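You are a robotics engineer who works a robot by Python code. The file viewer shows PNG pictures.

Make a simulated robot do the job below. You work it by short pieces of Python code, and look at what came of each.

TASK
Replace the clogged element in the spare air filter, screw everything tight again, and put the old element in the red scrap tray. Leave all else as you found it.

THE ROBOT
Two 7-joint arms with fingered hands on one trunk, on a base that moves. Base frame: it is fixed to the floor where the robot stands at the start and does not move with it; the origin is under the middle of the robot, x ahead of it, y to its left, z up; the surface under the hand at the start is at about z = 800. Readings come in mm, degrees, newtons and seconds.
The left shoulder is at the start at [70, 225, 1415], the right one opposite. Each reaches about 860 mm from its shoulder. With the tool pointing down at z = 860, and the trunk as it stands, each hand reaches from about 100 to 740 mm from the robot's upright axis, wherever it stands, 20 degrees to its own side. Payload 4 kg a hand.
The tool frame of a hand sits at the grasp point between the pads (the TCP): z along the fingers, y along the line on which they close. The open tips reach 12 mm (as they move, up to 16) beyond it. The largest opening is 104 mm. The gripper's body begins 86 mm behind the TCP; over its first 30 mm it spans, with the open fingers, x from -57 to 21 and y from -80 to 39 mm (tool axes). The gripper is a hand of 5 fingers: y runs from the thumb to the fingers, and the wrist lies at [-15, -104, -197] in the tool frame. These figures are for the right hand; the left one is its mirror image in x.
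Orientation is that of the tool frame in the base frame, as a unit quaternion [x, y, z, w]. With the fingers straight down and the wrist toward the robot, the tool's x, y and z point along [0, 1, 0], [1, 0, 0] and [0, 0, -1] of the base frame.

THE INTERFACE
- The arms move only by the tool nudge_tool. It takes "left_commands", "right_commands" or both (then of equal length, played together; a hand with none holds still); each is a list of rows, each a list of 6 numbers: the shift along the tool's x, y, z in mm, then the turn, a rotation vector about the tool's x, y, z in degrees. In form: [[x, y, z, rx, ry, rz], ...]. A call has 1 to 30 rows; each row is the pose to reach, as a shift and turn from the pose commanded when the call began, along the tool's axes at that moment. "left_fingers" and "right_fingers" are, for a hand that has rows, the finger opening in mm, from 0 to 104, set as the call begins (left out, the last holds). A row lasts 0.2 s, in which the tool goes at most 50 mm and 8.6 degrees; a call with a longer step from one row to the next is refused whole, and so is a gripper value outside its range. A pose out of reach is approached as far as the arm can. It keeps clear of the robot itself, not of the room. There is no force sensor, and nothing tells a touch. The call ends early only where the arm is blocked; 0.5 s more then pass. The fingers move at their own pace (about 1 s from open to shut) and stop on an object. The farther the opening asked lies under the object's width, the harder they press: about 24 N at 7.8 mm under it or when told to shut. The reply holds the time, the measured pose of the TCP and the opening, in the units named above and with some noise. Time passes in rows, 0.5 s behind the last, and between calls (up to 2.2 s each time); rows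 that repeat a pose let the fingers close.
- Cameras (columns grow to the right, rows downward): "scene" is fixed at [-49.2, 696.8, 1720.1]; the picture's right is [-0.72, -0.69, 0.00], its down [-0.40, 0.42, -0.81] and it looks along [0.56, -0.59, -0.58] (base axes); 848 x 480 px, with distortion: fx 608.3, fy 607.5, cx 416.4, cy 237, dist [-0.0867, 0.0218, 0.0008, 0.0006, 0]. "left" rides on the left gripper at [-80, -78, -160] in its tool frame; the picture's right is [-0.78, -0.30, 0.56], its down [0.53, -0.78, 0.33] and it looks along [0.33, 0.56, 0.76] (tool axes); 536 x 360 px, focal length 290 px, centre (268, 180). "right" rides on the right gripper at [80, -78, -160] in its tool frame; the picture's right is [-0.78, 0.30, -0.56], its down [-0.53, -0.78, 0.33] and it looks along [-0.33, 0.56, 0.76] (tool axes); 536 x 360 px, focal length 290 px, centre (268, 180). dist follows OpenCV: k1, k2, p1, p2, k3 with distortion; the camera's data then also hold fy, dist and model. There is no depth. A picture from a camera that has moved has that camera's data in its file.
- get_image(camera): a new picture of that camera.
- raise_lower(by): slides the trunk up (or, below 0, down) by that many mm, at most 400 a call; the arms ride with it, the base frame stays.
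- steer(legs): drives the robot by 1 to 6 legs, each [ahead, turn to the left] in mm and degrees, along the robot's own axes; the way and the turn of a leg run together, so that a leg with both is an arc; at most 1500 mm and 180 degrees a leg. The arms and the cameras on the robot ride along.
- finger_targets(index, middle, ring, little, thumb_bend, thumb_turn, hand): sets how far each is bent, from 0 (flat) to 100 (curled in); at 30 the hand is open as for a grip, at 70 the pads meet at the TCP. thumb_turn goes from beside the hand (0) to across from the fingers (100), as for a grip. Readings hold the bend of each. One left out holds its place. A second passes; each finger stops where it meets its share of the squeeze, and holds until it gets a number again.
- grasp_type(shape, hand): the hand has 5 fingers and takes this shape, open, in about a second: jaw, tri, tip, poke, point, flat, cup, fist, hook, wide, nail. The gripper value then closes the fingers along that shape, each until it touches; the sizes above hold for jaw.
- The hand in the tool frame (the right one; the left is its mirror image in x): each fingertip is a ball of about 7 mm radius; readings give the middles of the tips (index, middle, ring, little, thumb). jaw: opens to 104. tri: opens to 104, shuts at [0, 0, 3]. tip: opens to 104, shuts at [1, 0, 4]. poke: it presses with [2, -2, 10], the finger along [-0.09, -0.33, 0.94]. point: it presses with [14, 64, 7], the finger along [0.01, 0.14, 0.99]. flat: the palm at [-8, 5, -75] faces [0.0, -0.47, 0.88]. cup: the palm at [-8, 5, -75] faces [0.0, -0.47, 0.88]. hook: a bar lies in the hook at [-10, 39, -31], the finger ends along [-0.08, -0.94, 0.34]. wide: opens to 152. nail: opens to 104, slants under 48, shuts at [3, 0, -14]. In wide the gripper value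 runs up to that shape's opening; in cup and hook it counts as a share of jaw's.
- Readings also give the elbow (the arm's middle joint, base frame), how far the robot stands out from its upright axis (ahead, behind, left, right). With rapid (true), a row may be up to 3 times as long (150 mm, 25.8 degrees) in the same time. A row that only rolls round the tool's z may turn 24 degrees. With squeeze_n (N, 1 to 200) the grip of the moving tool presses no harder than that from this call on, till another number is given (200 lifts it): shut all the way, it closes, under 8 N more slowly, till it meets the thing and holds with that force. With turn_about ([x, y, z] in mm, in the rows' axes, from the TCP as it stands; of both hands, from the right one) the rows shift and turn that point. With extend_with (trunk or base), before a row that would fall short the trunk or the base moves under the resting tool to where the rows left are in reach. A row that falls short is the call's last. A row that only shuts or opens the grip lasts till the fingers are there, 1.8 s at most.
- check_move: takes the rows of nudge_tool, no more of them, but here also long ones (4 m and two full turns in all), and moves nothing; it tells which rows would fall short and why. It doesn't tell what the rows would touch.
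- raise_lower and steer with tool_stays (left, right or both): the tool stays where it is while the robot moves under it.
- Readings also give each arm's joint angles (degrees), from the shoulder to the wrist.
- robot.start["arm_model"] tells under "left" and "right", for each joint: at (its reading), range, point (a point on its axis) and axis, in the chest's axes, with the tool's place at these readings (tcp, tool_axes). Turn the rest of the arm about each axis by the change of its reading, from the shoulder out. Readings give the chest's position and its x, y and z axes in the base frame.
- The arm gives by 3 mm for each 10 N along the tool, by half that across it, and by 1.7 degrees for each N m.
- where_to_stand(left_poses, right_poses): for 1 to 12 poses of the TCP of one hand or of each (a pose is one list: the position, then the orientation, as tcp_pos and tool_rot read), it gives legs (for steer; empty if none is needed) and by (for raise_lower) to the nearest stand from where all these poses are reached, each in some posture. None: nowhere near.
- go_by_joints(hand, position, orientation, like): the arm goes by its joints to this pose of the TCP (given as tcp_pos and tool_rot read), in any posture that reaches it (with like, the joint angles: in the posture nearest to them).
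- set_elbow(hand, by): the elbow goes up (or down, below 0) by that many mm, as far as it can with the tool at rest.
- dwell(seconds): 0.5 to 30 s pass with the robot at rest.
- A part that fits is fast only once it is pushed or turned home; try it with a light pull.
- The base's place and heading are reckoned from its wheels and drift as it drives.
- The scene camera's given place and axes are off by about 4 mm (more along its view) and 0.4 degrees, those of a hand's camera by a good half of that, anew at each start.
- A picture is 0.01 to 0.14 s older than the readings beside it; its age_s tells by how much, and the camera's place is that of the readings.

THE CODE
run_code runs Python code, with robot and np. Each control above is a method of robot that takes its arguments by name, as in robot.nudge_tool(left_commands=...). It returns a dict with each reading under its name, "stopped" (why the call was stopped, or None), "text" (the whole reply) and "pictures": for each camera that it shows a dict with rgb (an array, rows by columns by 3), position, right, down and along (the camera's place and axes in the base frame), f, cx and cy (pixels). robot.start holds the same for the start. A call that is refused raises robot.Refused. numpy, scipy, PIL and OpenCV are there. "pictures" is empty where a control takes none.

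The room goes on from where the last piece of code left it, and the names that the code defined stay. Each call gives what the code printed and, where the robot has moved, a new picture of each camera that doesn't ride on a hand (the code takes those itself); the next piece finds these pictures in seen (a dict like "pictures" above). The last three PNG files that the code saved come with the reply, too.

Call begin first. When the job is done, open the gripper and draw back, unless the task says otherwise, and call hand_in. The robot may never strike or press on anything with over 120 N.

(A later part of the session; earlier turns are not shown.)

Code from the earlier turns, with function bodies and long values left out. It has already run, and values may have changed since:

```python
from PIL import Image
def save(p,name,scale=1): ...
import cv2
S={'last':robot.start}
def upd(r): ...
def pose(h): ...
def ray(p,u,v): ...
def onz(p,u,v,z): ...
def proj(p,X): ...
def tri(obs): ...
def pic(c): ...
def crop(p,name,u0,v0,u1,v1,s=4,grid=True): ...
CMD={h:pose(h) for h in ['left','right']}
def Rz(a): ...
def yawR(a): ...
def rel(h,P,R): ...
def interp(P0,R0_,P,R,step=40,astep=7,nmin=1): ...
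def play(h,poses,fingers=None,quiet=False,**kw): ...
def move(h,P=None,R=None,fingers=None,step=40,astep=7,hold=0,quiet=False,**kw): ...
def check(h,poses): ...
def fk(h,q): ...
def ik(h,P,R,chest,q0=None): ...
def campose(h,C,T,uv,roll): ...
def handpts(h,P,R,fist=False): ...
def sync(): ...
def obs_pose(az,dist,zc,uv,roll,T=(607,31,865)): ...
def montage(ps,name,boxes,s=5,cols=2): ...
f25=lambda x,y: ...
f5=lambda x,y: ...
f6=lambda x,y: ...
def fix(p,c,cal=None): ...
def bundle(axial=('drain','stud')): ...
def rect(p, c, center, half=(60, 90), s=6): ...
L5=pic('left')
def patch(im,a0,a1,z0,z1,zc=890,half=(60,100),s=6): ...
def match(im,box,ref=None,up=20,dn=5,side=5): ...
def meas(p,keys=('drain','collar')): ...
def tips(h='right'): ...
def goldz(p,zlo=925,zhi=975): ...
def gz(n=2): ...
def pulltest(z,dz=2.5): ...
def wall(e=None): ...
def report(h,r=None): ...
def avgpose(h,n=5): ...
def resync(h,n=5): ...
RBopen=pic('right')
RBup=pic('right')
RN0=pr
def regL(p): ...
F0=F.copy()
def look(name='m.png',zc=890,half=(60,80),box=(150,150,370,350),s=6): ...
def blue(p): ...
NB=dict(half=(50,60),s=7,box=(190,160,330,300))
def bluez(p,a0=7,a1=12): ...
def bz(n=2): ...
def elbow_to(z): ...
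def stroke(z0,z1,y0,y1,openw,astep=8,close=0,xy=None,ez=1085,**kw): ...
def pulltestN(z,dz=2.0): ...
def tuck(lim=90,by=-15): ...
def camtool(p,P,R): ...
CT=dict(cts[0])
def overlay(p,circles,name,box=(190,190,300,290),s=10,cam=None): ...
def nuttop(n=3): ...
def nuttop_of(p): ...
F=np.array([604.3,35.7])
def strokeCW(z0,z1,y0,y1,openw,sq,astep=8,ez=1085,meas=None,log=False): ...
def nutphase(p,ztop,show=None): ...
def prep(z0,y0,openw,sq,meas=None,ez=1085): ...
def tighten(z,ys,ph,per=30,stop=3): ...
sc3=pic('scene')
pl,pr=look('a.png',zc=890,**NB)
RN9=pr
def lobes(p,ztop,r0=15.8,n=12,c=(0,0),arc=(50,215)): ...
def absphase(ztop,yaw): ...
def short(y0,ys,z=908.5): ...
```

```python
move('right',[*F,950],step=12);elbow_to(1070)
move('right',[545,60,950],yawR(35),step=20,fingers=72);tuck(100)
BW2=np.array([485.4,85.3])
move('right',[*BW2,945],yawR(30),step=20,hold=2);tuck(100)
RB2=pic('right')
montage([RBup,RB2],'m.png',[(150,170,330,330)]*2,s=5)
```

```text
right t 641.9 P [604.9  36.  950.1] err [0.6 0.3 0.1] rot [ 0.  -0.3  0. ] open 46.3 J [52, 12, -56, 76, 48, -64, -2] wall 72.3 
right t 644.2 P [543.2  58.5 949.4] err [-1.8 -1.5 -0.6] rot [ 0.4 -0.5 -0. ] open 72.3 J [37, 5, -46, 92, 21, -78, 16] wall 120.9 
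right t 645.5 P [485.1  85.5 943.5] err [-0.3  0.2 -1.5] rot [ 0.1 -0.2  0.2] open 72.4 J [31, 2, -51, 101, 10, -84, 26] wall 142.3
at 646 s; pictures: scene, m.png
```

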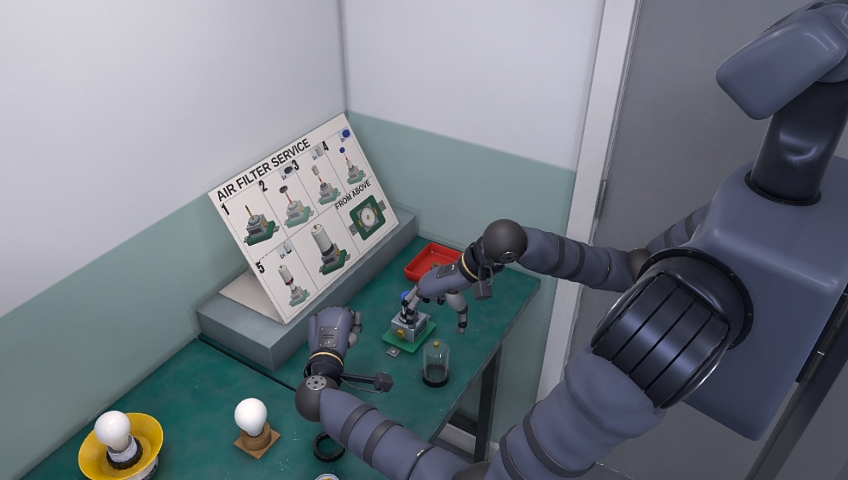

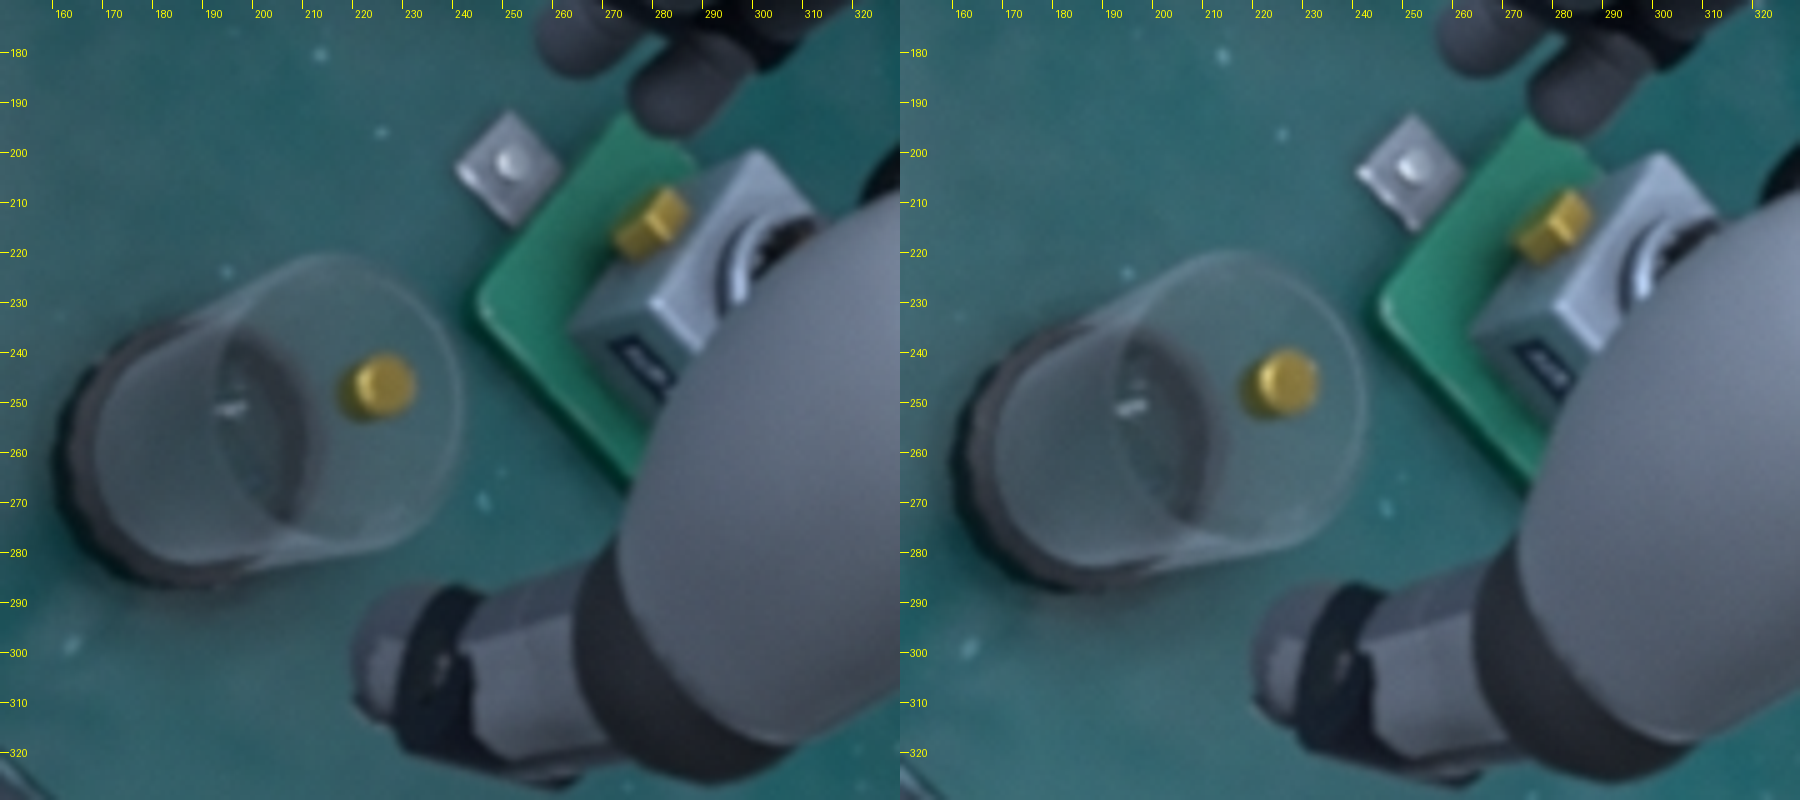

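```python
move('right',[*BW2,862],step=12,hold=2)
RB3=pic('right')
montage([RBopen,RB3],'m.png',[(170,160,340,320)]*2,s=5)
```

```text
right t 647.4 P [485.2  85.3 860.5] err [-0.2  0.  -1.5] rot [ 0.1 -0.2  0.2] open 72.4 J [26, 4, -53, 92, 7, -70, 26] wall 143.0
at 647 s; pictures: scene, m.png
```

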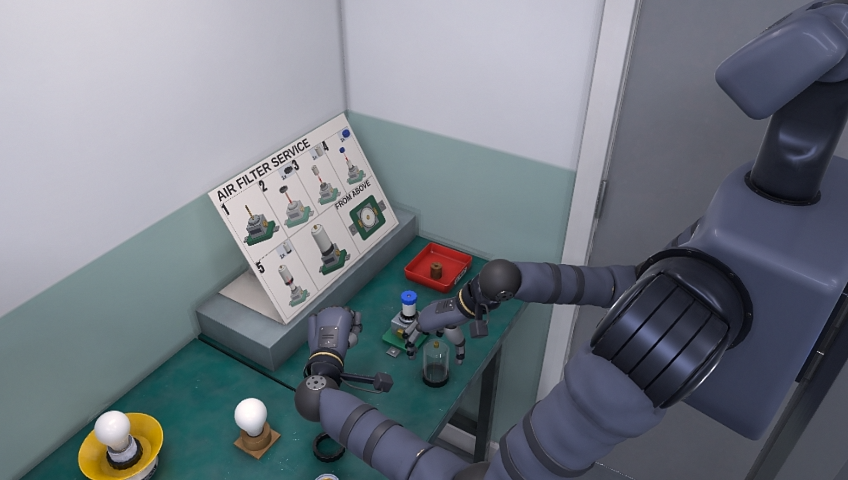

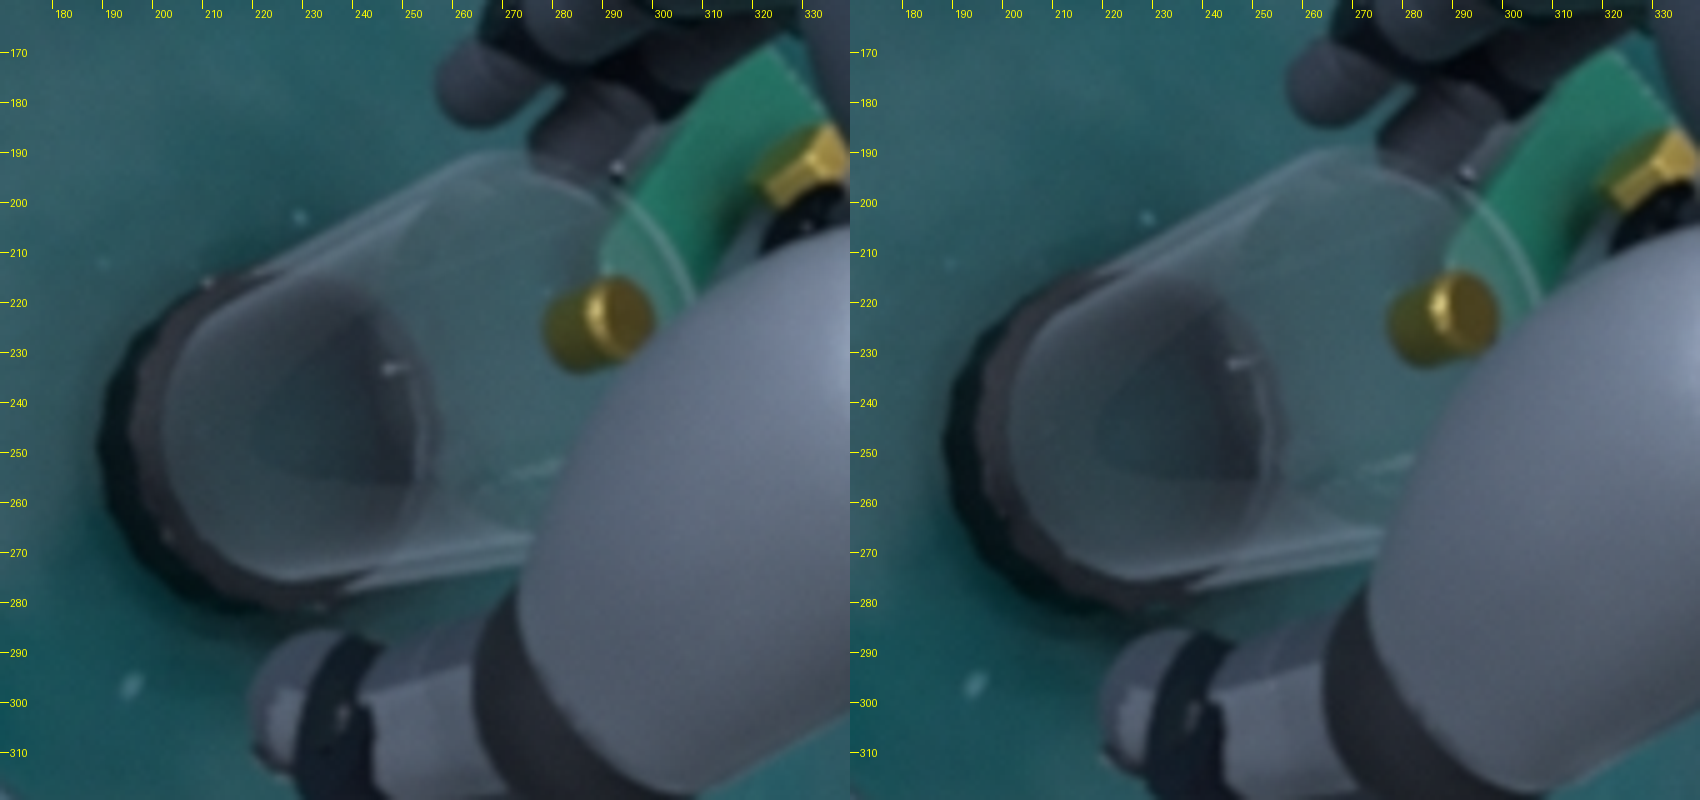

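```python
move('right',fingers=0,squeeze_n=8,hold=6,quiet=True);tips()
move('right',fingers=0,squeeze_n=200,hold=4,quiet=True);tips()
move('right',[*BW2,880],step=5,quiet=True)
move('right',[*BW2,995],step=20);tuck(100);tips()
move('right',[545,60,995],step=20);tuck(100)
move('right',[*F,995],step=20,hold=1);tuck(100)
move('right',[*F,985],step=4,hold=2);tips()
pl,pr=look('a.png',zc=915,half=(60,100),s=5)
```

```text
tips [[8.0, 26.6, 3.4], [-9.1, 26.9, 4.6], [-0.6, -31.3, 3.5]] open 40.3
  tips [[9.4, 24.5, 3.8], [-9.3, 25.4, 3.6], [-0.2, -30.3, 2.8]] open 38.1
right t 654.0 P [484.4  83.5 995.1] err [-1.  -1.8  0.1] rot [ 0.2 -0.1  0.2] open 38.1 J [37, 2, -51, 104, 15, -91, 29] wall 139.5 
  tips [[9.4, 24.5, 3.8], [-9.3, 25.4, 3.6], [-0.2, -30.3, 2.8]] open 38.1
right t 655.3 P [544.6  59.6 993.1] err [-0.4 -0.4 -1.9] rot [ 0.1 -0.1  0.2] open 38.1 J [41, 4, -46, 96, 20, -85, 22] wall 125.6 
right t 656.7 P [603.5  34.2 995.1] err [-0.8 -1.5  0.1] rot [ 0.1 -0.1  0.2] open 38.6 J [46, 4, -42, 84, 25, -79, 16] wall 117.6 
right t 657.7 P [602.9  35.3 984.5] err [-1.4 -0.4 -0.5] rot [ 0.2 -0.1  0.2] open 38.6 J [45, 4, -43, 84, 24, -78, 16] wall 117.8 
  tips [[9.4, 24.5, 3.8], [-9.3, 25.4, 3.6], [-0.2, -30.3, 2.8]] open 38.6
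at 658 s; pictures: scene, a.png
```

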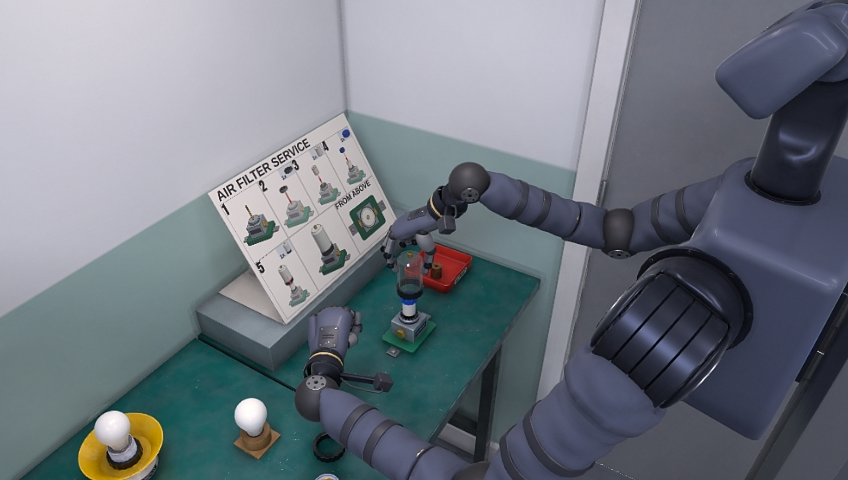

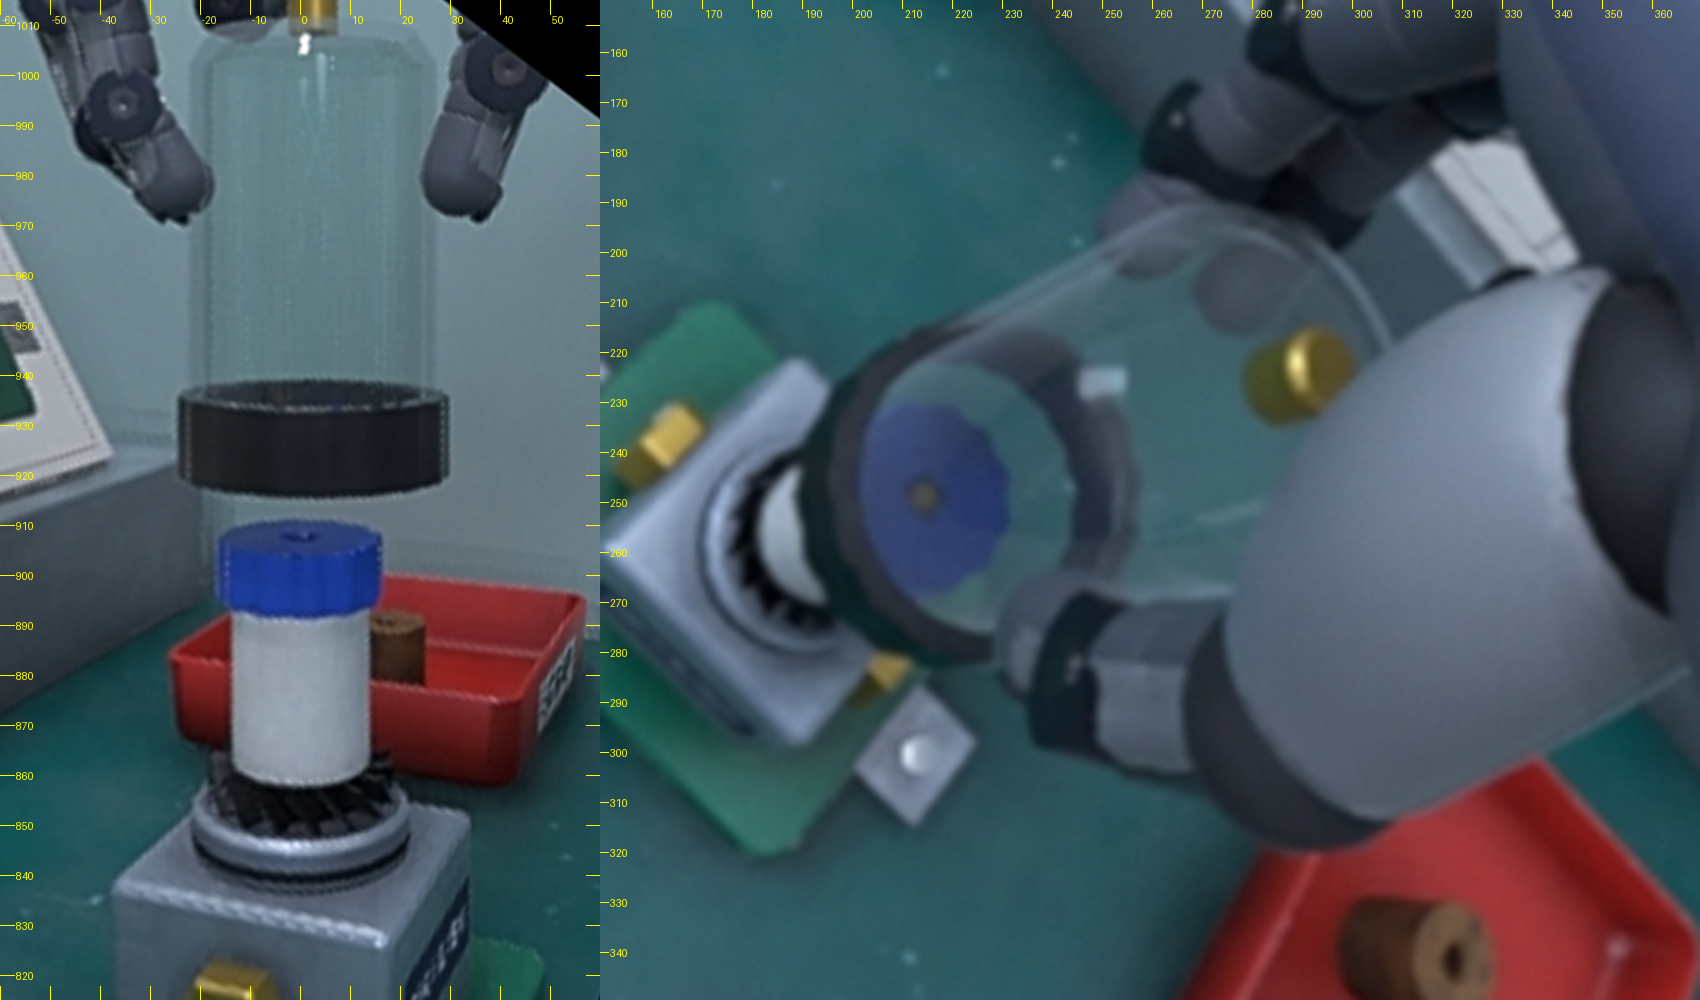

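```python
print('drain',onz(CT,150+(1322-600)/5-.5,150+364/5-.5,-37),'stud',onz(CT,150+(925-600)/5-.5,150+496/5-.5,984.5-910))
FB=F+yawR(30).apply([0,2.5,0])[:2]
move('right',[*FB,983],hold=1,quiet=True)
move('right',[*FB,935],step=5,hold=2);tips()
pl,pr=look('a.png',zc=890,half=(50,70),s=6)
overlay(pr,[(0,-2,45,27),(0,-2,61,27),(0,-2,-37,5),(0,-2,934.5-911.5,3.7),(0,-2,934.5-911.5,16.3),(0,-2,934.5-855,21.5)],'c.png',box=(160,180,320,310),s=8)
```

```text
drain [  0.6  -1.9 -37. ] stud [-0.4  1.  74.5]
right t 660.9 P [606.3  36.9 934.3] err [-0.2 -0.1 -0.7] rot [ 0.2 -0.1  0.2] open 38.6 J [42, 4, -44, 79, 22, -71, 14] wall 122.9 
  tips [[9.4, 24.5, 3.8], [-9.3, 25.4, 3.6], [-0.2, -30.3, 2.8]] open 38.6
at 661 s; pictures: scene, a.png, c.png
```

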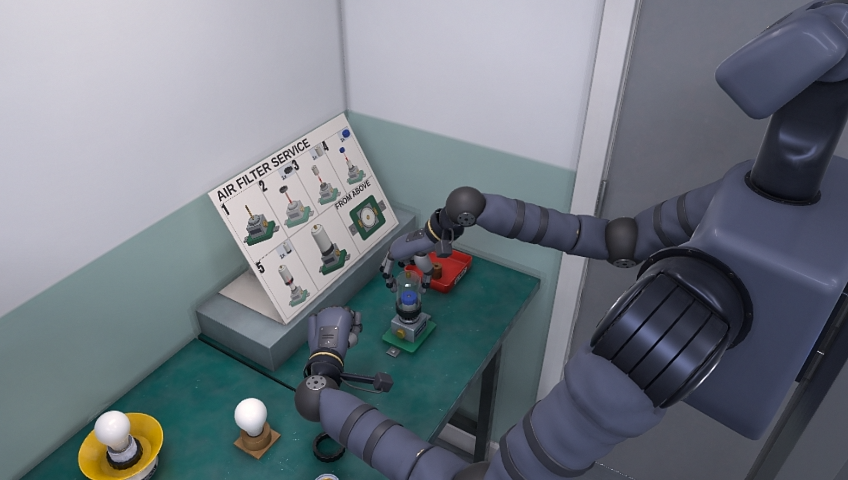

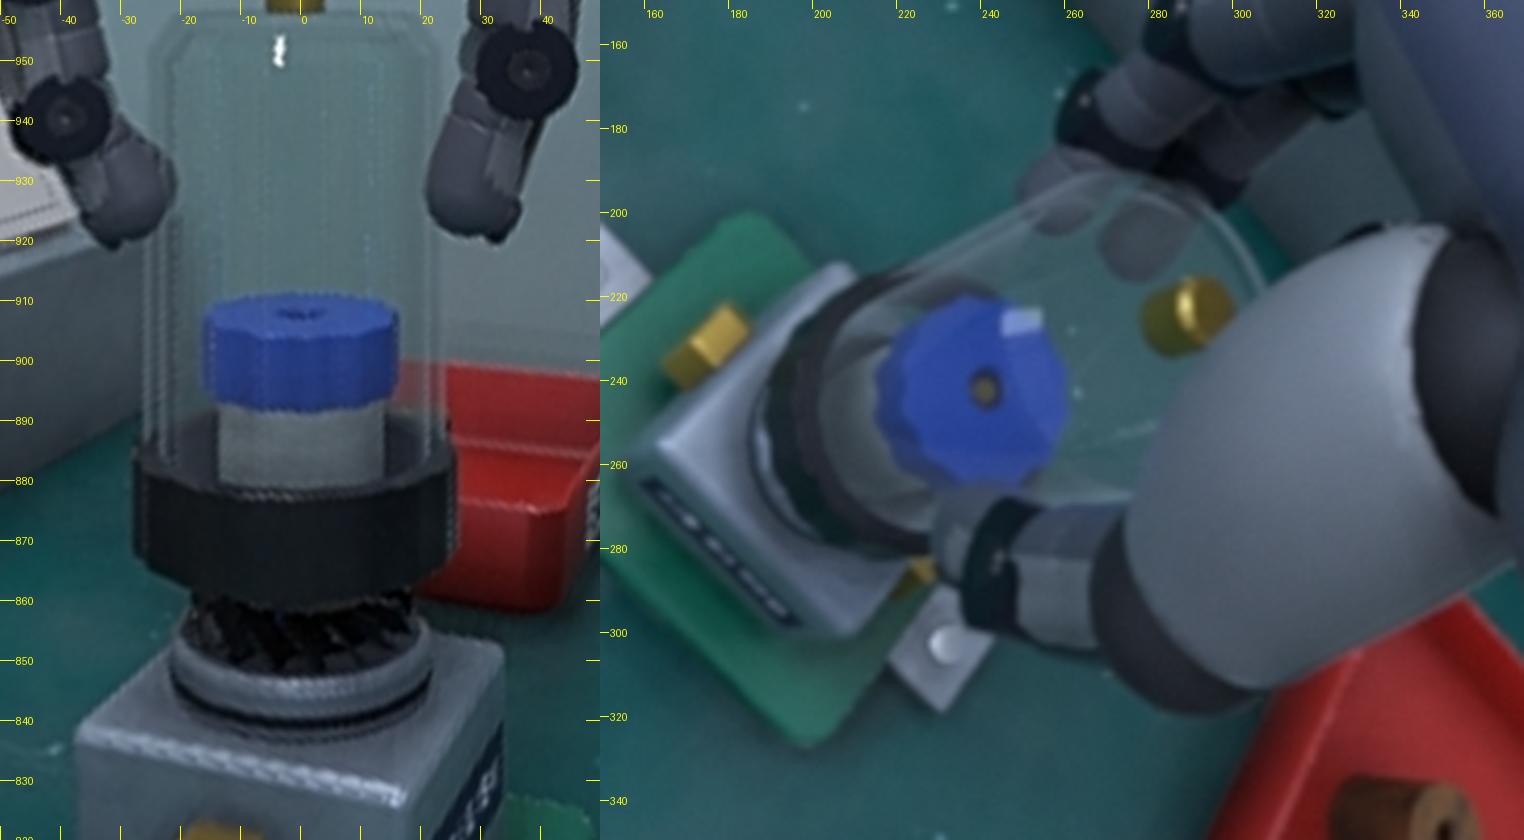

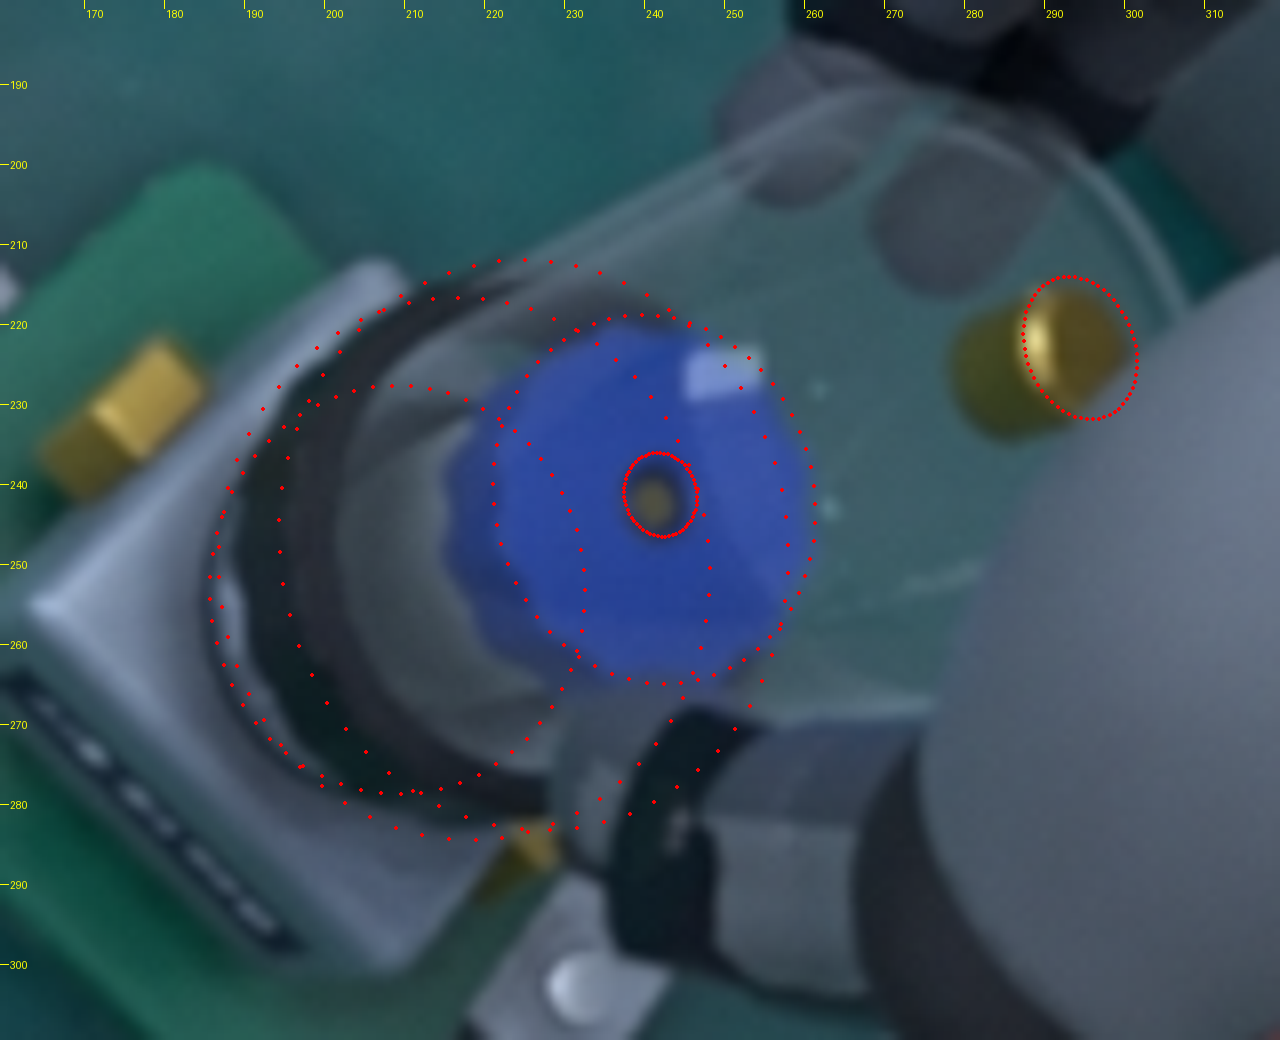

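```python
FB=FB+yawR(30).apply([0.3,-0.85,0])[:2];print(FB)
def goldz2(p):
    im=np.array(rect(regL(p),'left',[*F0,890],(60,100),6)).astype(float)
    pt=patch(im,-12,12,925,975)
    m=np.clip((pt[...,0]+pt[...,1])/2-pt[...,2]-12,0,18)/18
    if m.sum()<300: return [np.nan]*3
    ys,xs=np.mgrid[:m.shape[0],:m.shape[1]]
    return [(m*xs).sum()/m.sum()/6-12,975-(m*ys).sum()/m.sum()/6,m.sum()/36]
def drain(n=2): return np.round(np.mean([goldz2(pic('left')) for i in range(n)],0),2).tolist()
print('tight ref',np.round(goldz2(L5),2))
for z in [927,923,921,919,917.5,916.5]:
    move('right',[*FB,z],step=1.5,hold=2);print('   ',drain())
tips()
pl,pr=look('a.png',zc=890,half=(50,70),s=6)
```

```text
[605.6  36.8]
tight ref [ -0.3 939.7  85.2]
right t 662.6 P [604.4  37.  926.3] err [-1.2  0.2 -0.7] rot [ 0.2 -0.1  0.2] open 38.6 J [41, 4, -44, 79, 22, -70, 14] wall 119.8 
    [0.41, 954.87, 79.37]
right t 663.9 P [604.9  37.  922.2] err [-0.7  0.2 -0.8] rot [ 0.2 -0.1  0.2] open 38.6 J [41, 4, -44, 78, 22, -69, 14] wall 121.3 
    [0.59, 950.57, 81.13]
right t 664.8 P [604.1  35.8 920.6] err [-1.5 -1.  -0.4] rot [ 0.2 -0.1  0.2] open 38.6 J [41, 4, -44, 78, 22, -69, 14] wall 121.3 
    [0.48, 948.8, 80.13]
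right t 665.7 P [605.1  35.7 918.6] err [-0.5 -1.1 -0.4] rot [ 0.2 -0.1  0.2] open 38.6 J [41, 4, -45, 78, 22, -69, 14] wall 121.3 
    [0.22, 947.2, 76.86]
right t 666.6 P [605.1  36.4 917.7] err [-0.5 -0.4  0.2] rot [ 0.2 -0.1  0.2] open 37.9 J [40, 4, -45, 78, 22, -68, 14] wall 123.6 
    [-0.17, 945.64, 80.67]
right t 667.7 P [605.   36.5 917.3] err [-0.6 -0.3  0.8] rot [ 0.1 -0.2  0.2] open 37.9 J [40, 4, -45, 77, 22, -68, 14] wall 124.5 
    [-0.2, 945.79, 79.88]
  tips [[8.2, 25.2, 4.1], [-7.4, 26.3, 4.4], [-0.2, -30.3, 2.8]] open 37.9
at 668 s; pictures: scene, a.png
```

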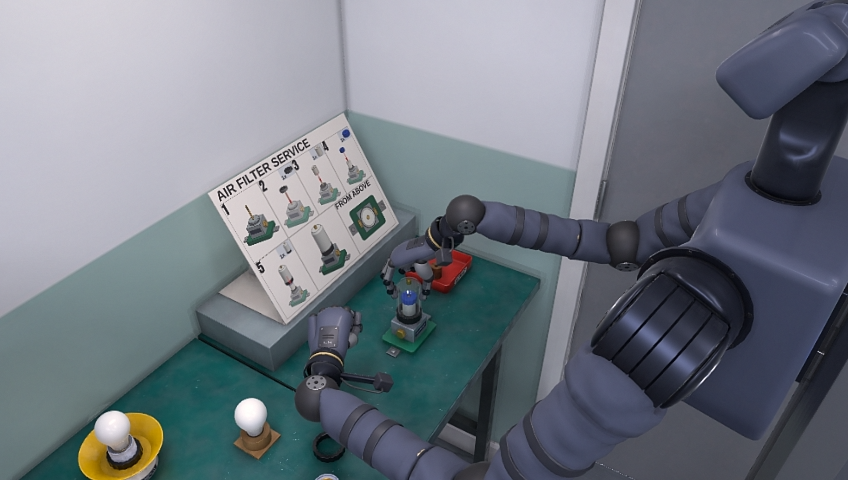

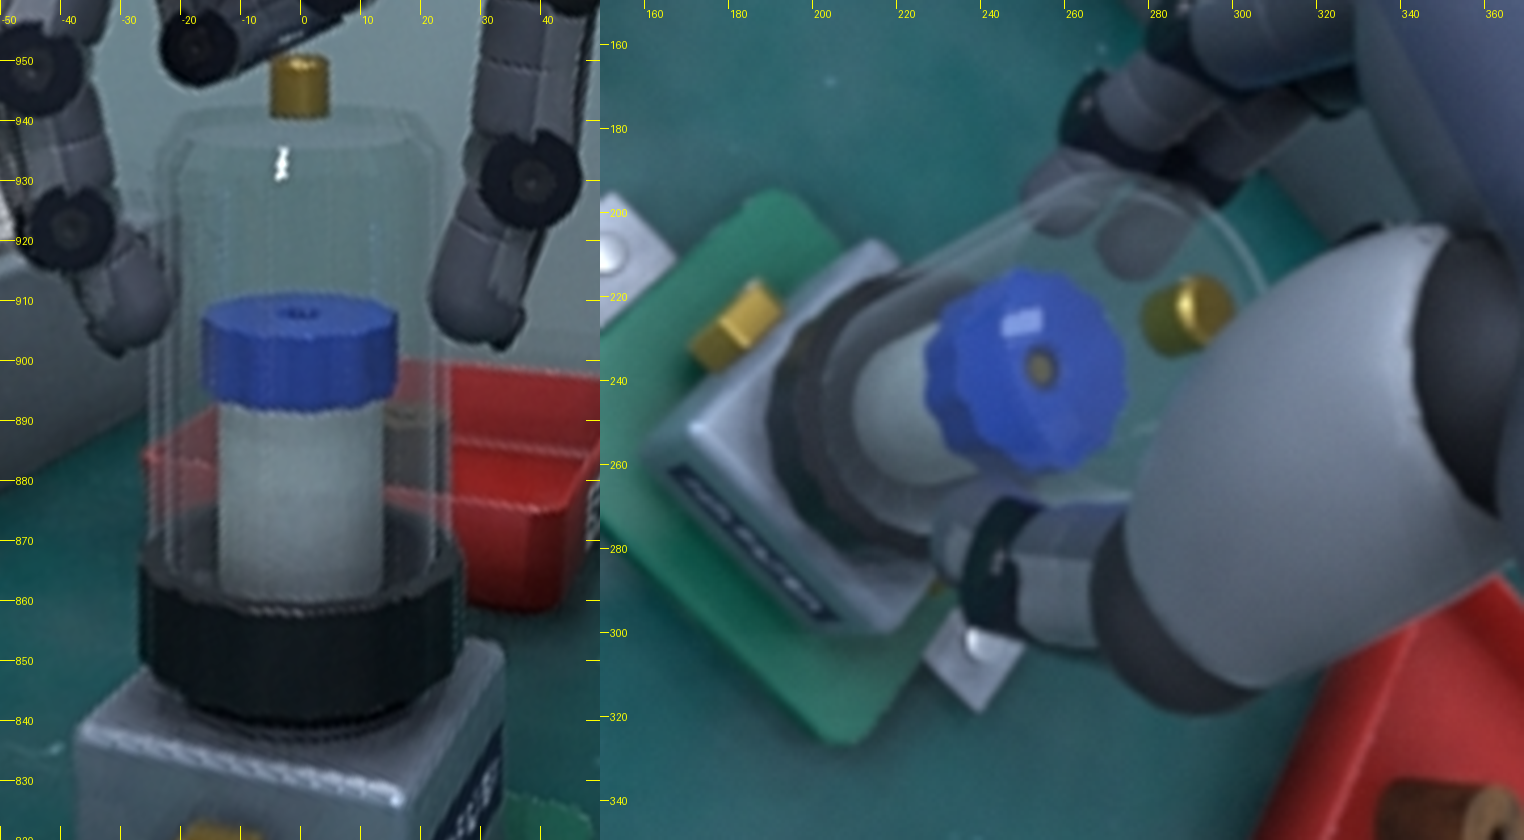

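```python
OFF=np.array([0,-1.8,0]);AX=FB+yawR(30).apply(OFF)[:2];print(AX)
ps=[(np.r_[AX-yawR(y).apply(OFF)[:2],916.5-0.03*i],yawR(y)) for i,y in enumerate(np.linspace(30,-25,12)[1:])]
play('right',ps+[ps[-1]]);tips()
bt=55
def strokeB(z0,z1,y0=90,y1=-25,n=5):
    move('right',fingers=66,hold=2,quiet=True)
    r=move('right',[*F,z0],yawR(10),astep=8.4,quiet=True);elbow_to(1055)
    r=move('right',[*F,z0],yawR(30),astep=8.4,hold=1,quiet=True)
    if r['stopped']: raise RuntimeError('stopped')
    m=drain();w0=wall()
    r=move('right',[*F,z0],yawR(y0),astep=8.4,hold=1,quiet=True)
    if r['stopped']: raise RuntimeError('stopped')
    move('right',fingers=0,squeeze_n=200,hold=4,quiet=True)
    th=[];w=[]
    for i in range(1,n+1):
        r=move('right',[*F,z0+(z1-z0)*i/n],yawR(y0+(y1-y0)*i/n),astep=8,hold=1,quiet=True)
        if r['stopped']: raise RuntimeError('stopped')
        ft=r['right_fingertips'];th.append(ft[4][0]);w.append(wall())
        if abs(ft[4][0])>4.5 or np.linalg.norm((pose('right')[0]-CMD['right'][0])[:2])>4 or r['right_opening']<30:
            print('GUARD');report('right');tips();raise RuntimeError('guard')
    print('before',m,'thumb x',th,'wall',w0,min(w),'open',r['right_opening'],'err',pose('right')[0]-CMD['right'][0])
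hb=5.7
for k in range(4):
    strokeB(911.5+hb,911.5+hb-1.1);bt+=115;hb-=0.62
print(bt)
```

```text
[604.   35.9]
right t 670.3 P [605.5  34.7 917.3] err [-0.2 -0.4  1.1] rot [ 0.1 -0.4  0.1] open 36.3 J [50, -3, -62, 68, 5, -91, 80] wall 159.9 
  tips [[8.7, 23.8, 3.6], [-7.4, 26.3, 4.4], [0.3, -29.5, 3.0]] open 36.3
before [-0.12, 945.74, 85.14] thumb x [0.8, 0.8, -0.1, -0.9, 0.3] wall 97.7 83.4 open 35.0 err [ 0.6  0.6 -0.6]
before [-0.06, 945.08, 87.15] thumb x [-0.6, -0.6, 0.9, 0.2, 0.2] wall 99.7 83.0 open 35.7 err [-0.1 -0.9 -0.3]
before [-0.26, 944.48, 85.48] thumb x [-1.0, -1.0, 0.4, 1.0, 1.0] wall 99.1 84.4 open 35.2 err [ 1.1 -0.5  0.5]
before [-0.15, 943.7, 85.48] thumb x [-0.2, 0.5, 0.9, 0.9, 0.9] wall 95.7 82.9 open 35.7 err [ 1.8 -1.  -1. ]
515
at 729 s; pictures: scene
```

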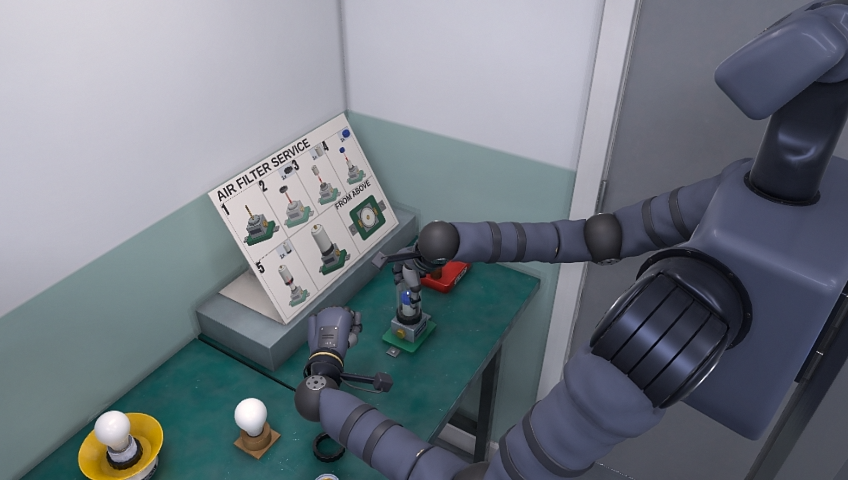

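```python
for k in range(4):
    strokeB(911.5+hb,911.5+hb-1.0);bt+=115;hb-=0.64
print(bt,hb)
move('right',fingers=66,hold=2,quiet=True)
move('right',[*F,912.3],yawR(10),astep=8.4,quiet=True);elbow_to(1055)
move('right',[*F,912.3],yawR(50),astep=8.4,hold=2)
print(drain())
def unroll(p,z,c=(0,0),rr=np.arange(20,33,0.1),arc=(-140,60)):
    th=np.radians(np.arange(arc[0],arc[1],0.25))
    T,Rr=np.meshgrid(th,rr)
    uv=proj(CT,np.c_[(c[0]+Rr*np.cos(T)).ravel(),(c[1]+Rr*np.sin(T)).ravel(),np.full(T.size,z)]).reshape(*T.shape,2).astype('f4')
    return cv2.remap(p['rgb'],uv[...,0],uv[...,1],cv2.INTER_CUBIC)
pr=pic('right')
a=np.vstack([unroll(pr,61),unroll(pr,45),unroll(RB3,61)]).astype(float)
Image.fromarray((255*(a/255)**0.6).clip(0,255).astype('u1')).resize((1600,780)).save('c.png')
crop(pr,'m.png',170,190,290,300,9)
```

```text
before [-0.06, 943.13, 87.25] thumb x [0.2, 0.2, -0.4, -0.4, 0.8] wall 97.8 83.2 open 36.0 err [1.5 1.8 1.1]
before [-0.03, 942.53, 85.82] thumb x [-0.1, -0.1, -0.1, 0.4, 0.4] wall 98.1 81.9 open 36.2 err [ 0.9 -1.1  1.6]
before [-0.21, 941.79, 83.3] thumb x [-0.2, -0.2, -0.2, -0.2, -0.6] wall 105.9 88.9 open 36.7 err [ 0.8  1.5 -0.2]
before [-0.05, 941.17, 87.09] thumb x [-0.1, -0.1, 1.3, 1.3, 1.3] wall 102.5 86.1 open 36.8 err [ 1.   1.7 -0.3]
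975 0.6599999999999994
right t 792.5 P [604.9  35.1 913.1] err [ 0.6 -0.6  0.8] rot [ 0.1 -0.4  0.2] open 65.8 J [48, 10, -54, 73, 46, -60, -5] wall 82.9 
[-0.21, 940.5, 83.47]
at 793 s; pictures: scene, c.png, m.png
```

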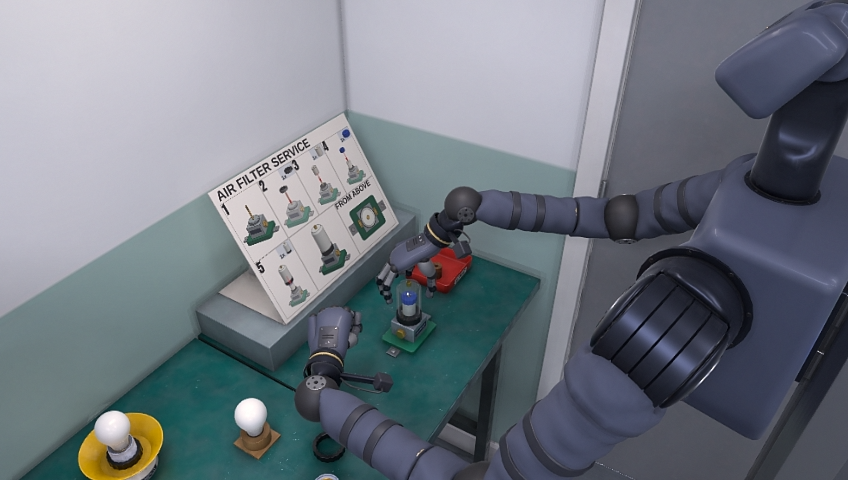

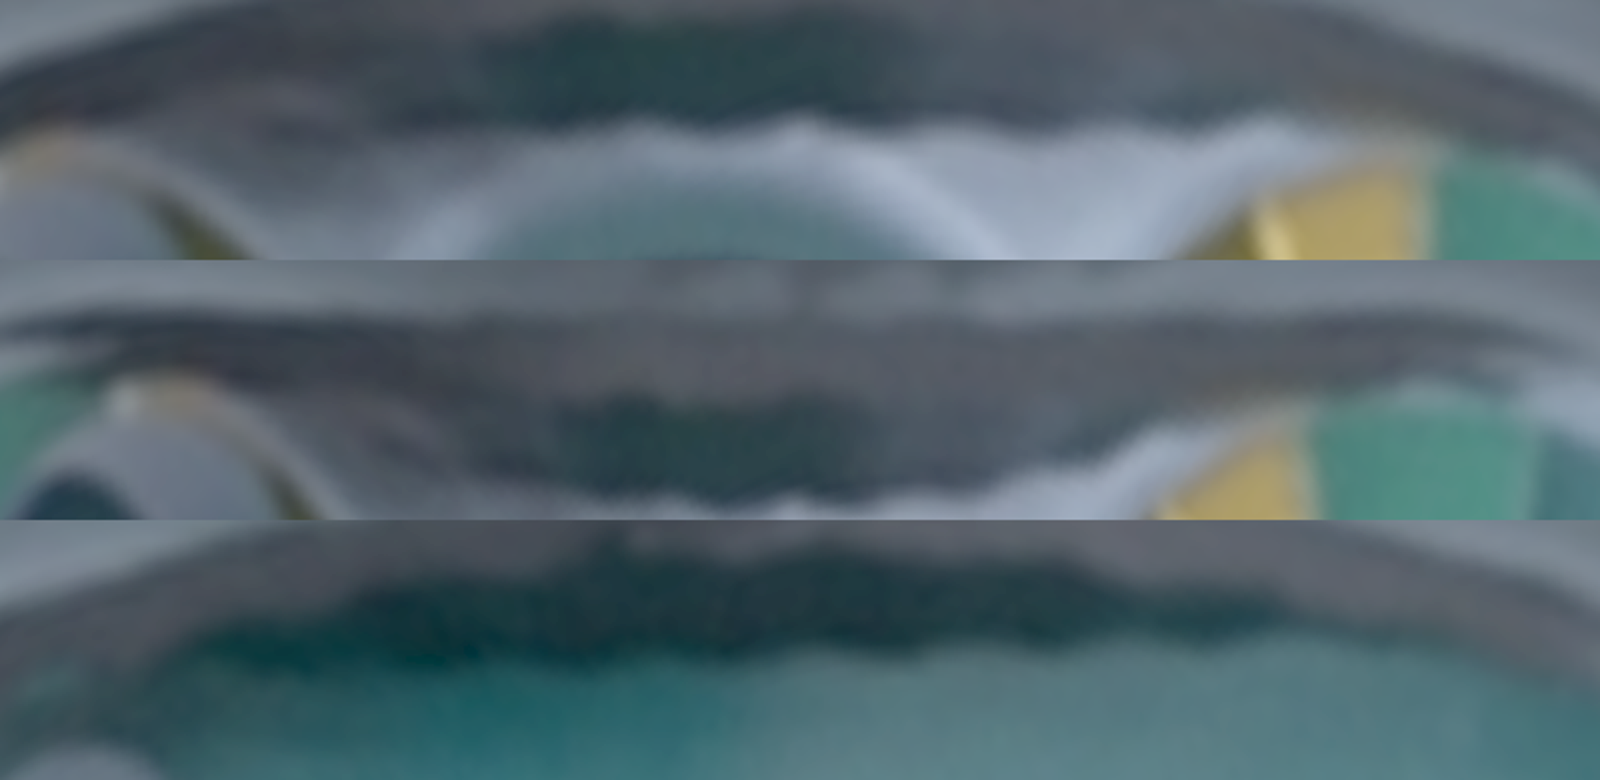

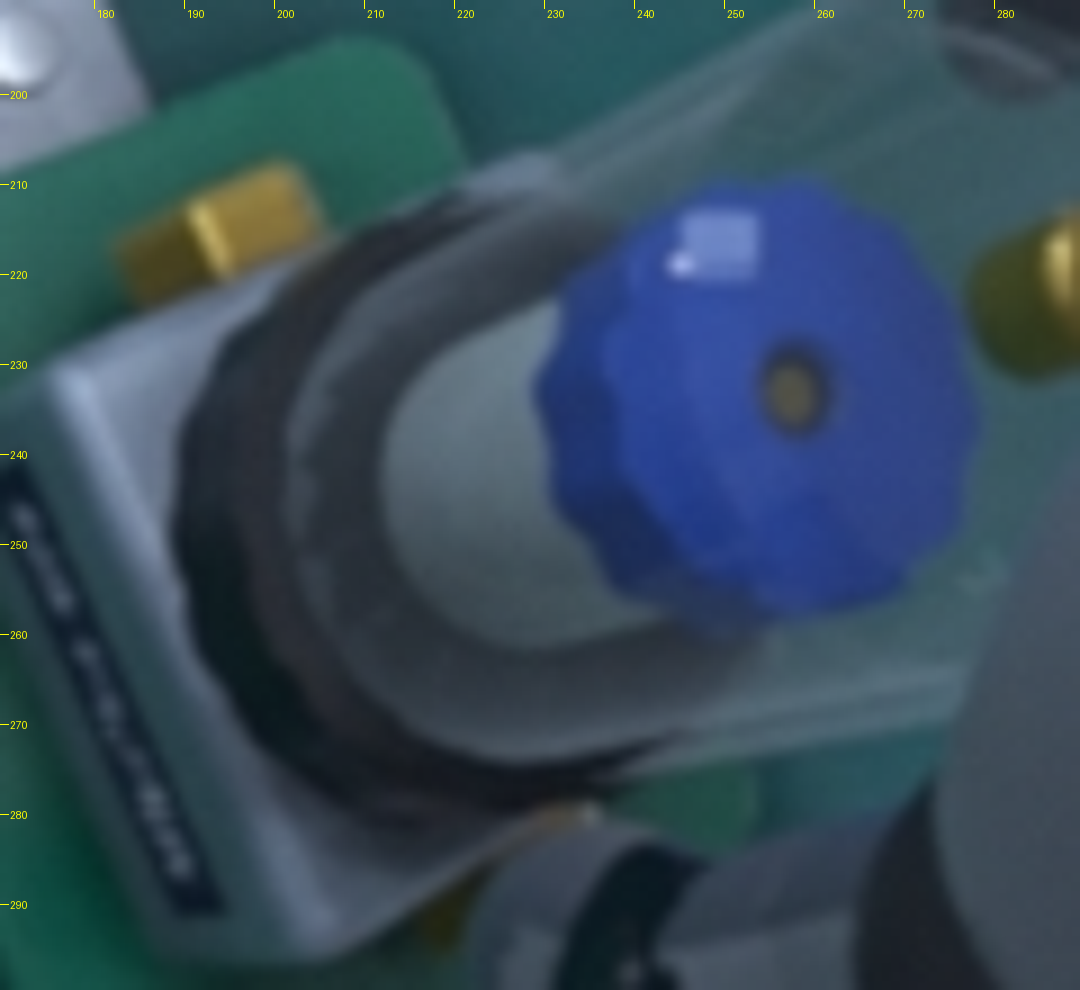

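```python
upd(robot.dwell(seconds=0.5));report('right');print(drain())
from scipy.ndimage import gaussian_filter
def collar(p,z=61,n=18,arc=(-85,20),ret=False):
    g=p['rgb'].astype('f4').mean(2)
    th=np.radians(np.arange(arc[0],arc[1],1.));rr=np.arange(22.5,31,0.1)
    T,Rr=np.meshgrid(th,rr,indexing='ij')
    uv=proj(CT,np.c_[(Rr*np.cos(T)).ravel(),(Rr*np.sin(T)).ravel(),np.full(T.size,z)]).reshape(*T.shape,2).astype('f4')
    B=gaussian_filter(np.log(cv2.remap(g,uv[...,0],uv[...,1],cv2.INTER_CUBIC)+5),(1,3))
    G=np.clip(np.gradient(B,axis=1),0,None);G=np.clip(G-0.5*G.max(1,keepdims=True),0,None)
    edge=(G*rr).sum(1)/(G.sum(1)+1e-9)
    A=np.c_[np.ones(len(th)),np.cos(th),np.sin(th),np.cos(n*th),np.sin(n*th)]
    w=np.ones(len(th))
    for it in range(4):
        k,*_=np.linalg.lstsq(A*w[:,None],edge*w,rcond=None);res=edge-A@k;w=1/np.sqrt(1+(res/0.25)**2)
    return round(float(np.degrees(np.arctan2(k[4],k[3]))/n),1),round(float(np.hypot(k[3],k[4])),2),round(float(np.std(res)),2)
pr=pic('right')
for n in [14,16,17,18,19,20]: print(n,collar(pr,n=n),collar(RB3,n=n))
for y in [50,55,60,70,80,90]:
    move('right',[*F,912.3],yawR(y),hold=2,quiet=True)
    c=collar(pic('right'));print(y,c,'abs',round((c[0]-y)%20,1),'wall',wall())
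```

```text
right t 793.0 P [604.9  34.9 913.1] err [ 0.6 -0.8  0.8] rot [ 0.2 -0.2  0. ] open 65.8 J [48, 10, -54, 73, 46, -60, -5] wall 84.5 
[-0.28, 940.46, 84.19]
14 (-0.0, 0.09, 0.24) (10.9, 0.08, 0.2)
16 (-7.9, 0.13, 0.24) (-5.0, 0.12, 0.18)
17 (-9.4, 0.19, 0.24) (-6.8, 0.21, 0.14)
18 (9.3, 0.22, 0.21) (-8.4, 0.27, 0.06)
19 (7.6, 0.22, 0.19) (9.3, 0.25, 0.08)
20 (6.5, 0.21, 0.2) (7.5, 0.2, 0.15)
50 (9.0, 0.23, 0.18) abs 19.0 wall 84.5
55 (-6.6, 0.21, 0.11) abs 18.4 wall 82.5
60 (-1.6, 0.21, 0.12) abs 18.4 wall 86.8
70 (8.2, 0.2, 0.71) abs 18.2 wall 92.5
80 (-1.8, 0.21, 0.33) abs 18.2 wall 100.9
90 (9.3, 0.23, 0.51) abs 19.3 wall 114.4
at 798 s; pictures: scene
```

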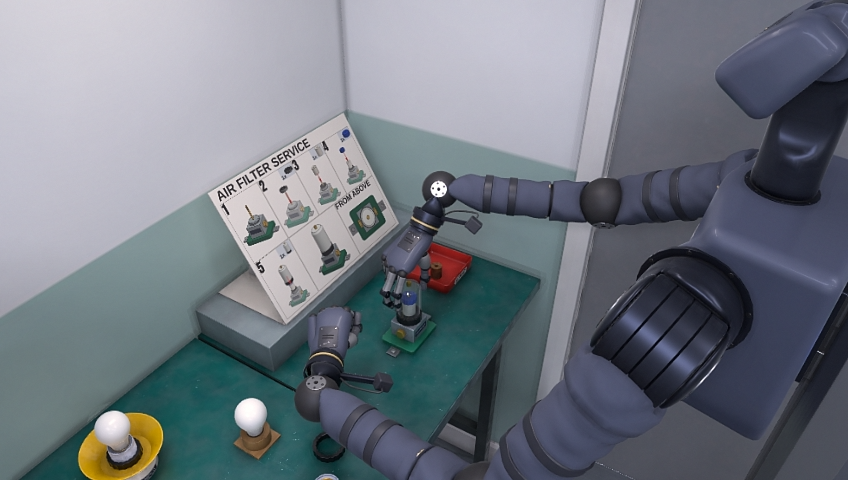

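```python
def shortB(y0,ys,z=912.3,dz=0.6,maxlag=11):
    move('right',fingers=0,squeeze_n=200,hold=4,quiet=True)
    a=collar(pic('right'));print(' gripped',a,S['last']['right_fingertips'][4]);prev=a[0];lag=0
    ys=list(ys);hist=[]
    for i,y in enumerate(ys):
        r=move('right',[*F,z-dz*(i+1)/len(ys)],yawR(y),astep=3,hold=2,quiet=True)
        b=collar(pic('right'));ft=r['right_fingertips'];P,R=pose('right')
        lag+=(b[0]-prev+10)%20-10;prev=b[0]
        print('  ',y,'lag',round(lag,1),b[1:],'thumb',ft[4][0],'yawerr',(R*CMD['right'][1].inv()).as_rotvec(degrees=True)[2].round(1),'perr',P-CMD['right'][0])
        if r['stopped'] or lag<-maxlag or abs(ft[4][0])>5.5 or np.linalg.norm((P-CMD['right'][0])[:2])>4 or r['right_opening']<30:break
    print(' bowl turned about',round(y0-y+lag,1))
    move('right',fingers=66,hold=3,quiet=True)
    return y0-y+lag
def home50(z=912):
    if wall()>110 and S['last']['right_joint angles'][6]>40:
        move('right',[*F,z],yawR(10),astep=8.4,quiet=True);elbow_to(1055)
    move('right',[*F,z],yawR(50),astep=8.4,hold=2,quiet=True)
    print('abs',[round((collar(pic('right'))[0]-50)%20,1) for i in range(3)],'drain',drain(),'wall',wall())
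bt+=shortB(90,range(84,-25,-6));home50();print(bt)
```

```text
gripped (7.4, 0.24, 0.49) [-0.1, -29.1, 3.2]
   84 lag -1.5 (0.15, 0.29) thumb -0.1 yawerr 0.2 perr [ 0.   0.6 -1.2]
   78 lag -0.8 (0.23, 0.38) thumb -0.1 yawerr 0.3 perr [-0.1  0.3 -1.1]
   72 lag 1.7 (0.18, 0.65) thumb -0.1 yawerr 0.4 perr [-0.2  0.3 -1. ]
   66 lag 0.6 (0.23, 0.45) thumb -0.1 yawerr 0.3 perr [ 0.2  0.1 -1.2]
   60 lag 0.1 (0.22, 0.14) thumb -0.1 yawerr 0.5 perr [ 0.1  0.3 -1.1]
   54 lag 0.4 (0.24, 0.21) thumb -0.1 yawerr 0.3 perr [ 0.2  0.2 -1. ]
   48 lag 0.7 (0.22, 0.16) thumb -0.1 yawerr 0.3 perr [ 0.3  0.2 -1.1]
   42 lag 1.2 (0.24, 0.1) thumb -0.1 yawerr 0.4 perr [ 0.  -0.9 -0.6]
   36 lag 1.1 (0.24, 0.09) thumb -0.1 yawerr 0.2 perr [ 0.  -0.9 -0.7]
   30 lag 3.6 (0.24, 0.09) thumb 0.8 yawerr 0.1 perr [ 0.1 -1.2 -0.6]
   24 lag 0.9 (0.26, 0.08) thumb 1.4 yawerr -0.1 perr [ 0.  -1.4 -0.6]
   18 lag 1.4 (0.26, 0.06) thumb 1.4 yawerr -0.2 perr [ 0.  -1.3 -0.5]
   12 lag 1.1 (0.25, 0.06) thumb -0.3 yawerr 0.3 perr [-0.1 -1.3 -0.5]
   6 lag 0.1 (0.23, 0.09) thumb -0.3 yawerr 0.3 perr [-0.1 -1.  -0.6]
   0 lag -1.2 (0.26, 0.09) thumb -1.3 yawerr 0.5 perr [-0.2 -0.8 -0.4]
   -6 lag -1.3 (0.26, 0.07) thumb 0.3 yawerr 0.4 perr [-0.1 -1.2 -0.5]
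   -12 lag -1.8 (0.26, 0.08) thumb -1.3 yawerr 0.4 perr [-0.1 -0.8 -0.5]
   -18 lag -1.4 (0.29, 0.13) thumb 0.0 yawerr 0.8 perr [ 0.1 -0.9 -0.4]
   -24 lag -8.3 (0.26, 0.14) thumb -2.9 yawerr 1.2 perr [0.9 1.7 0.2]
 bowl turned about 105.7
abs [3.5, 3.7, 3.6] drain [-0.21, 939.65, 83.33] wall 89.4
1080.7
at 825 s; pictures: scene
```

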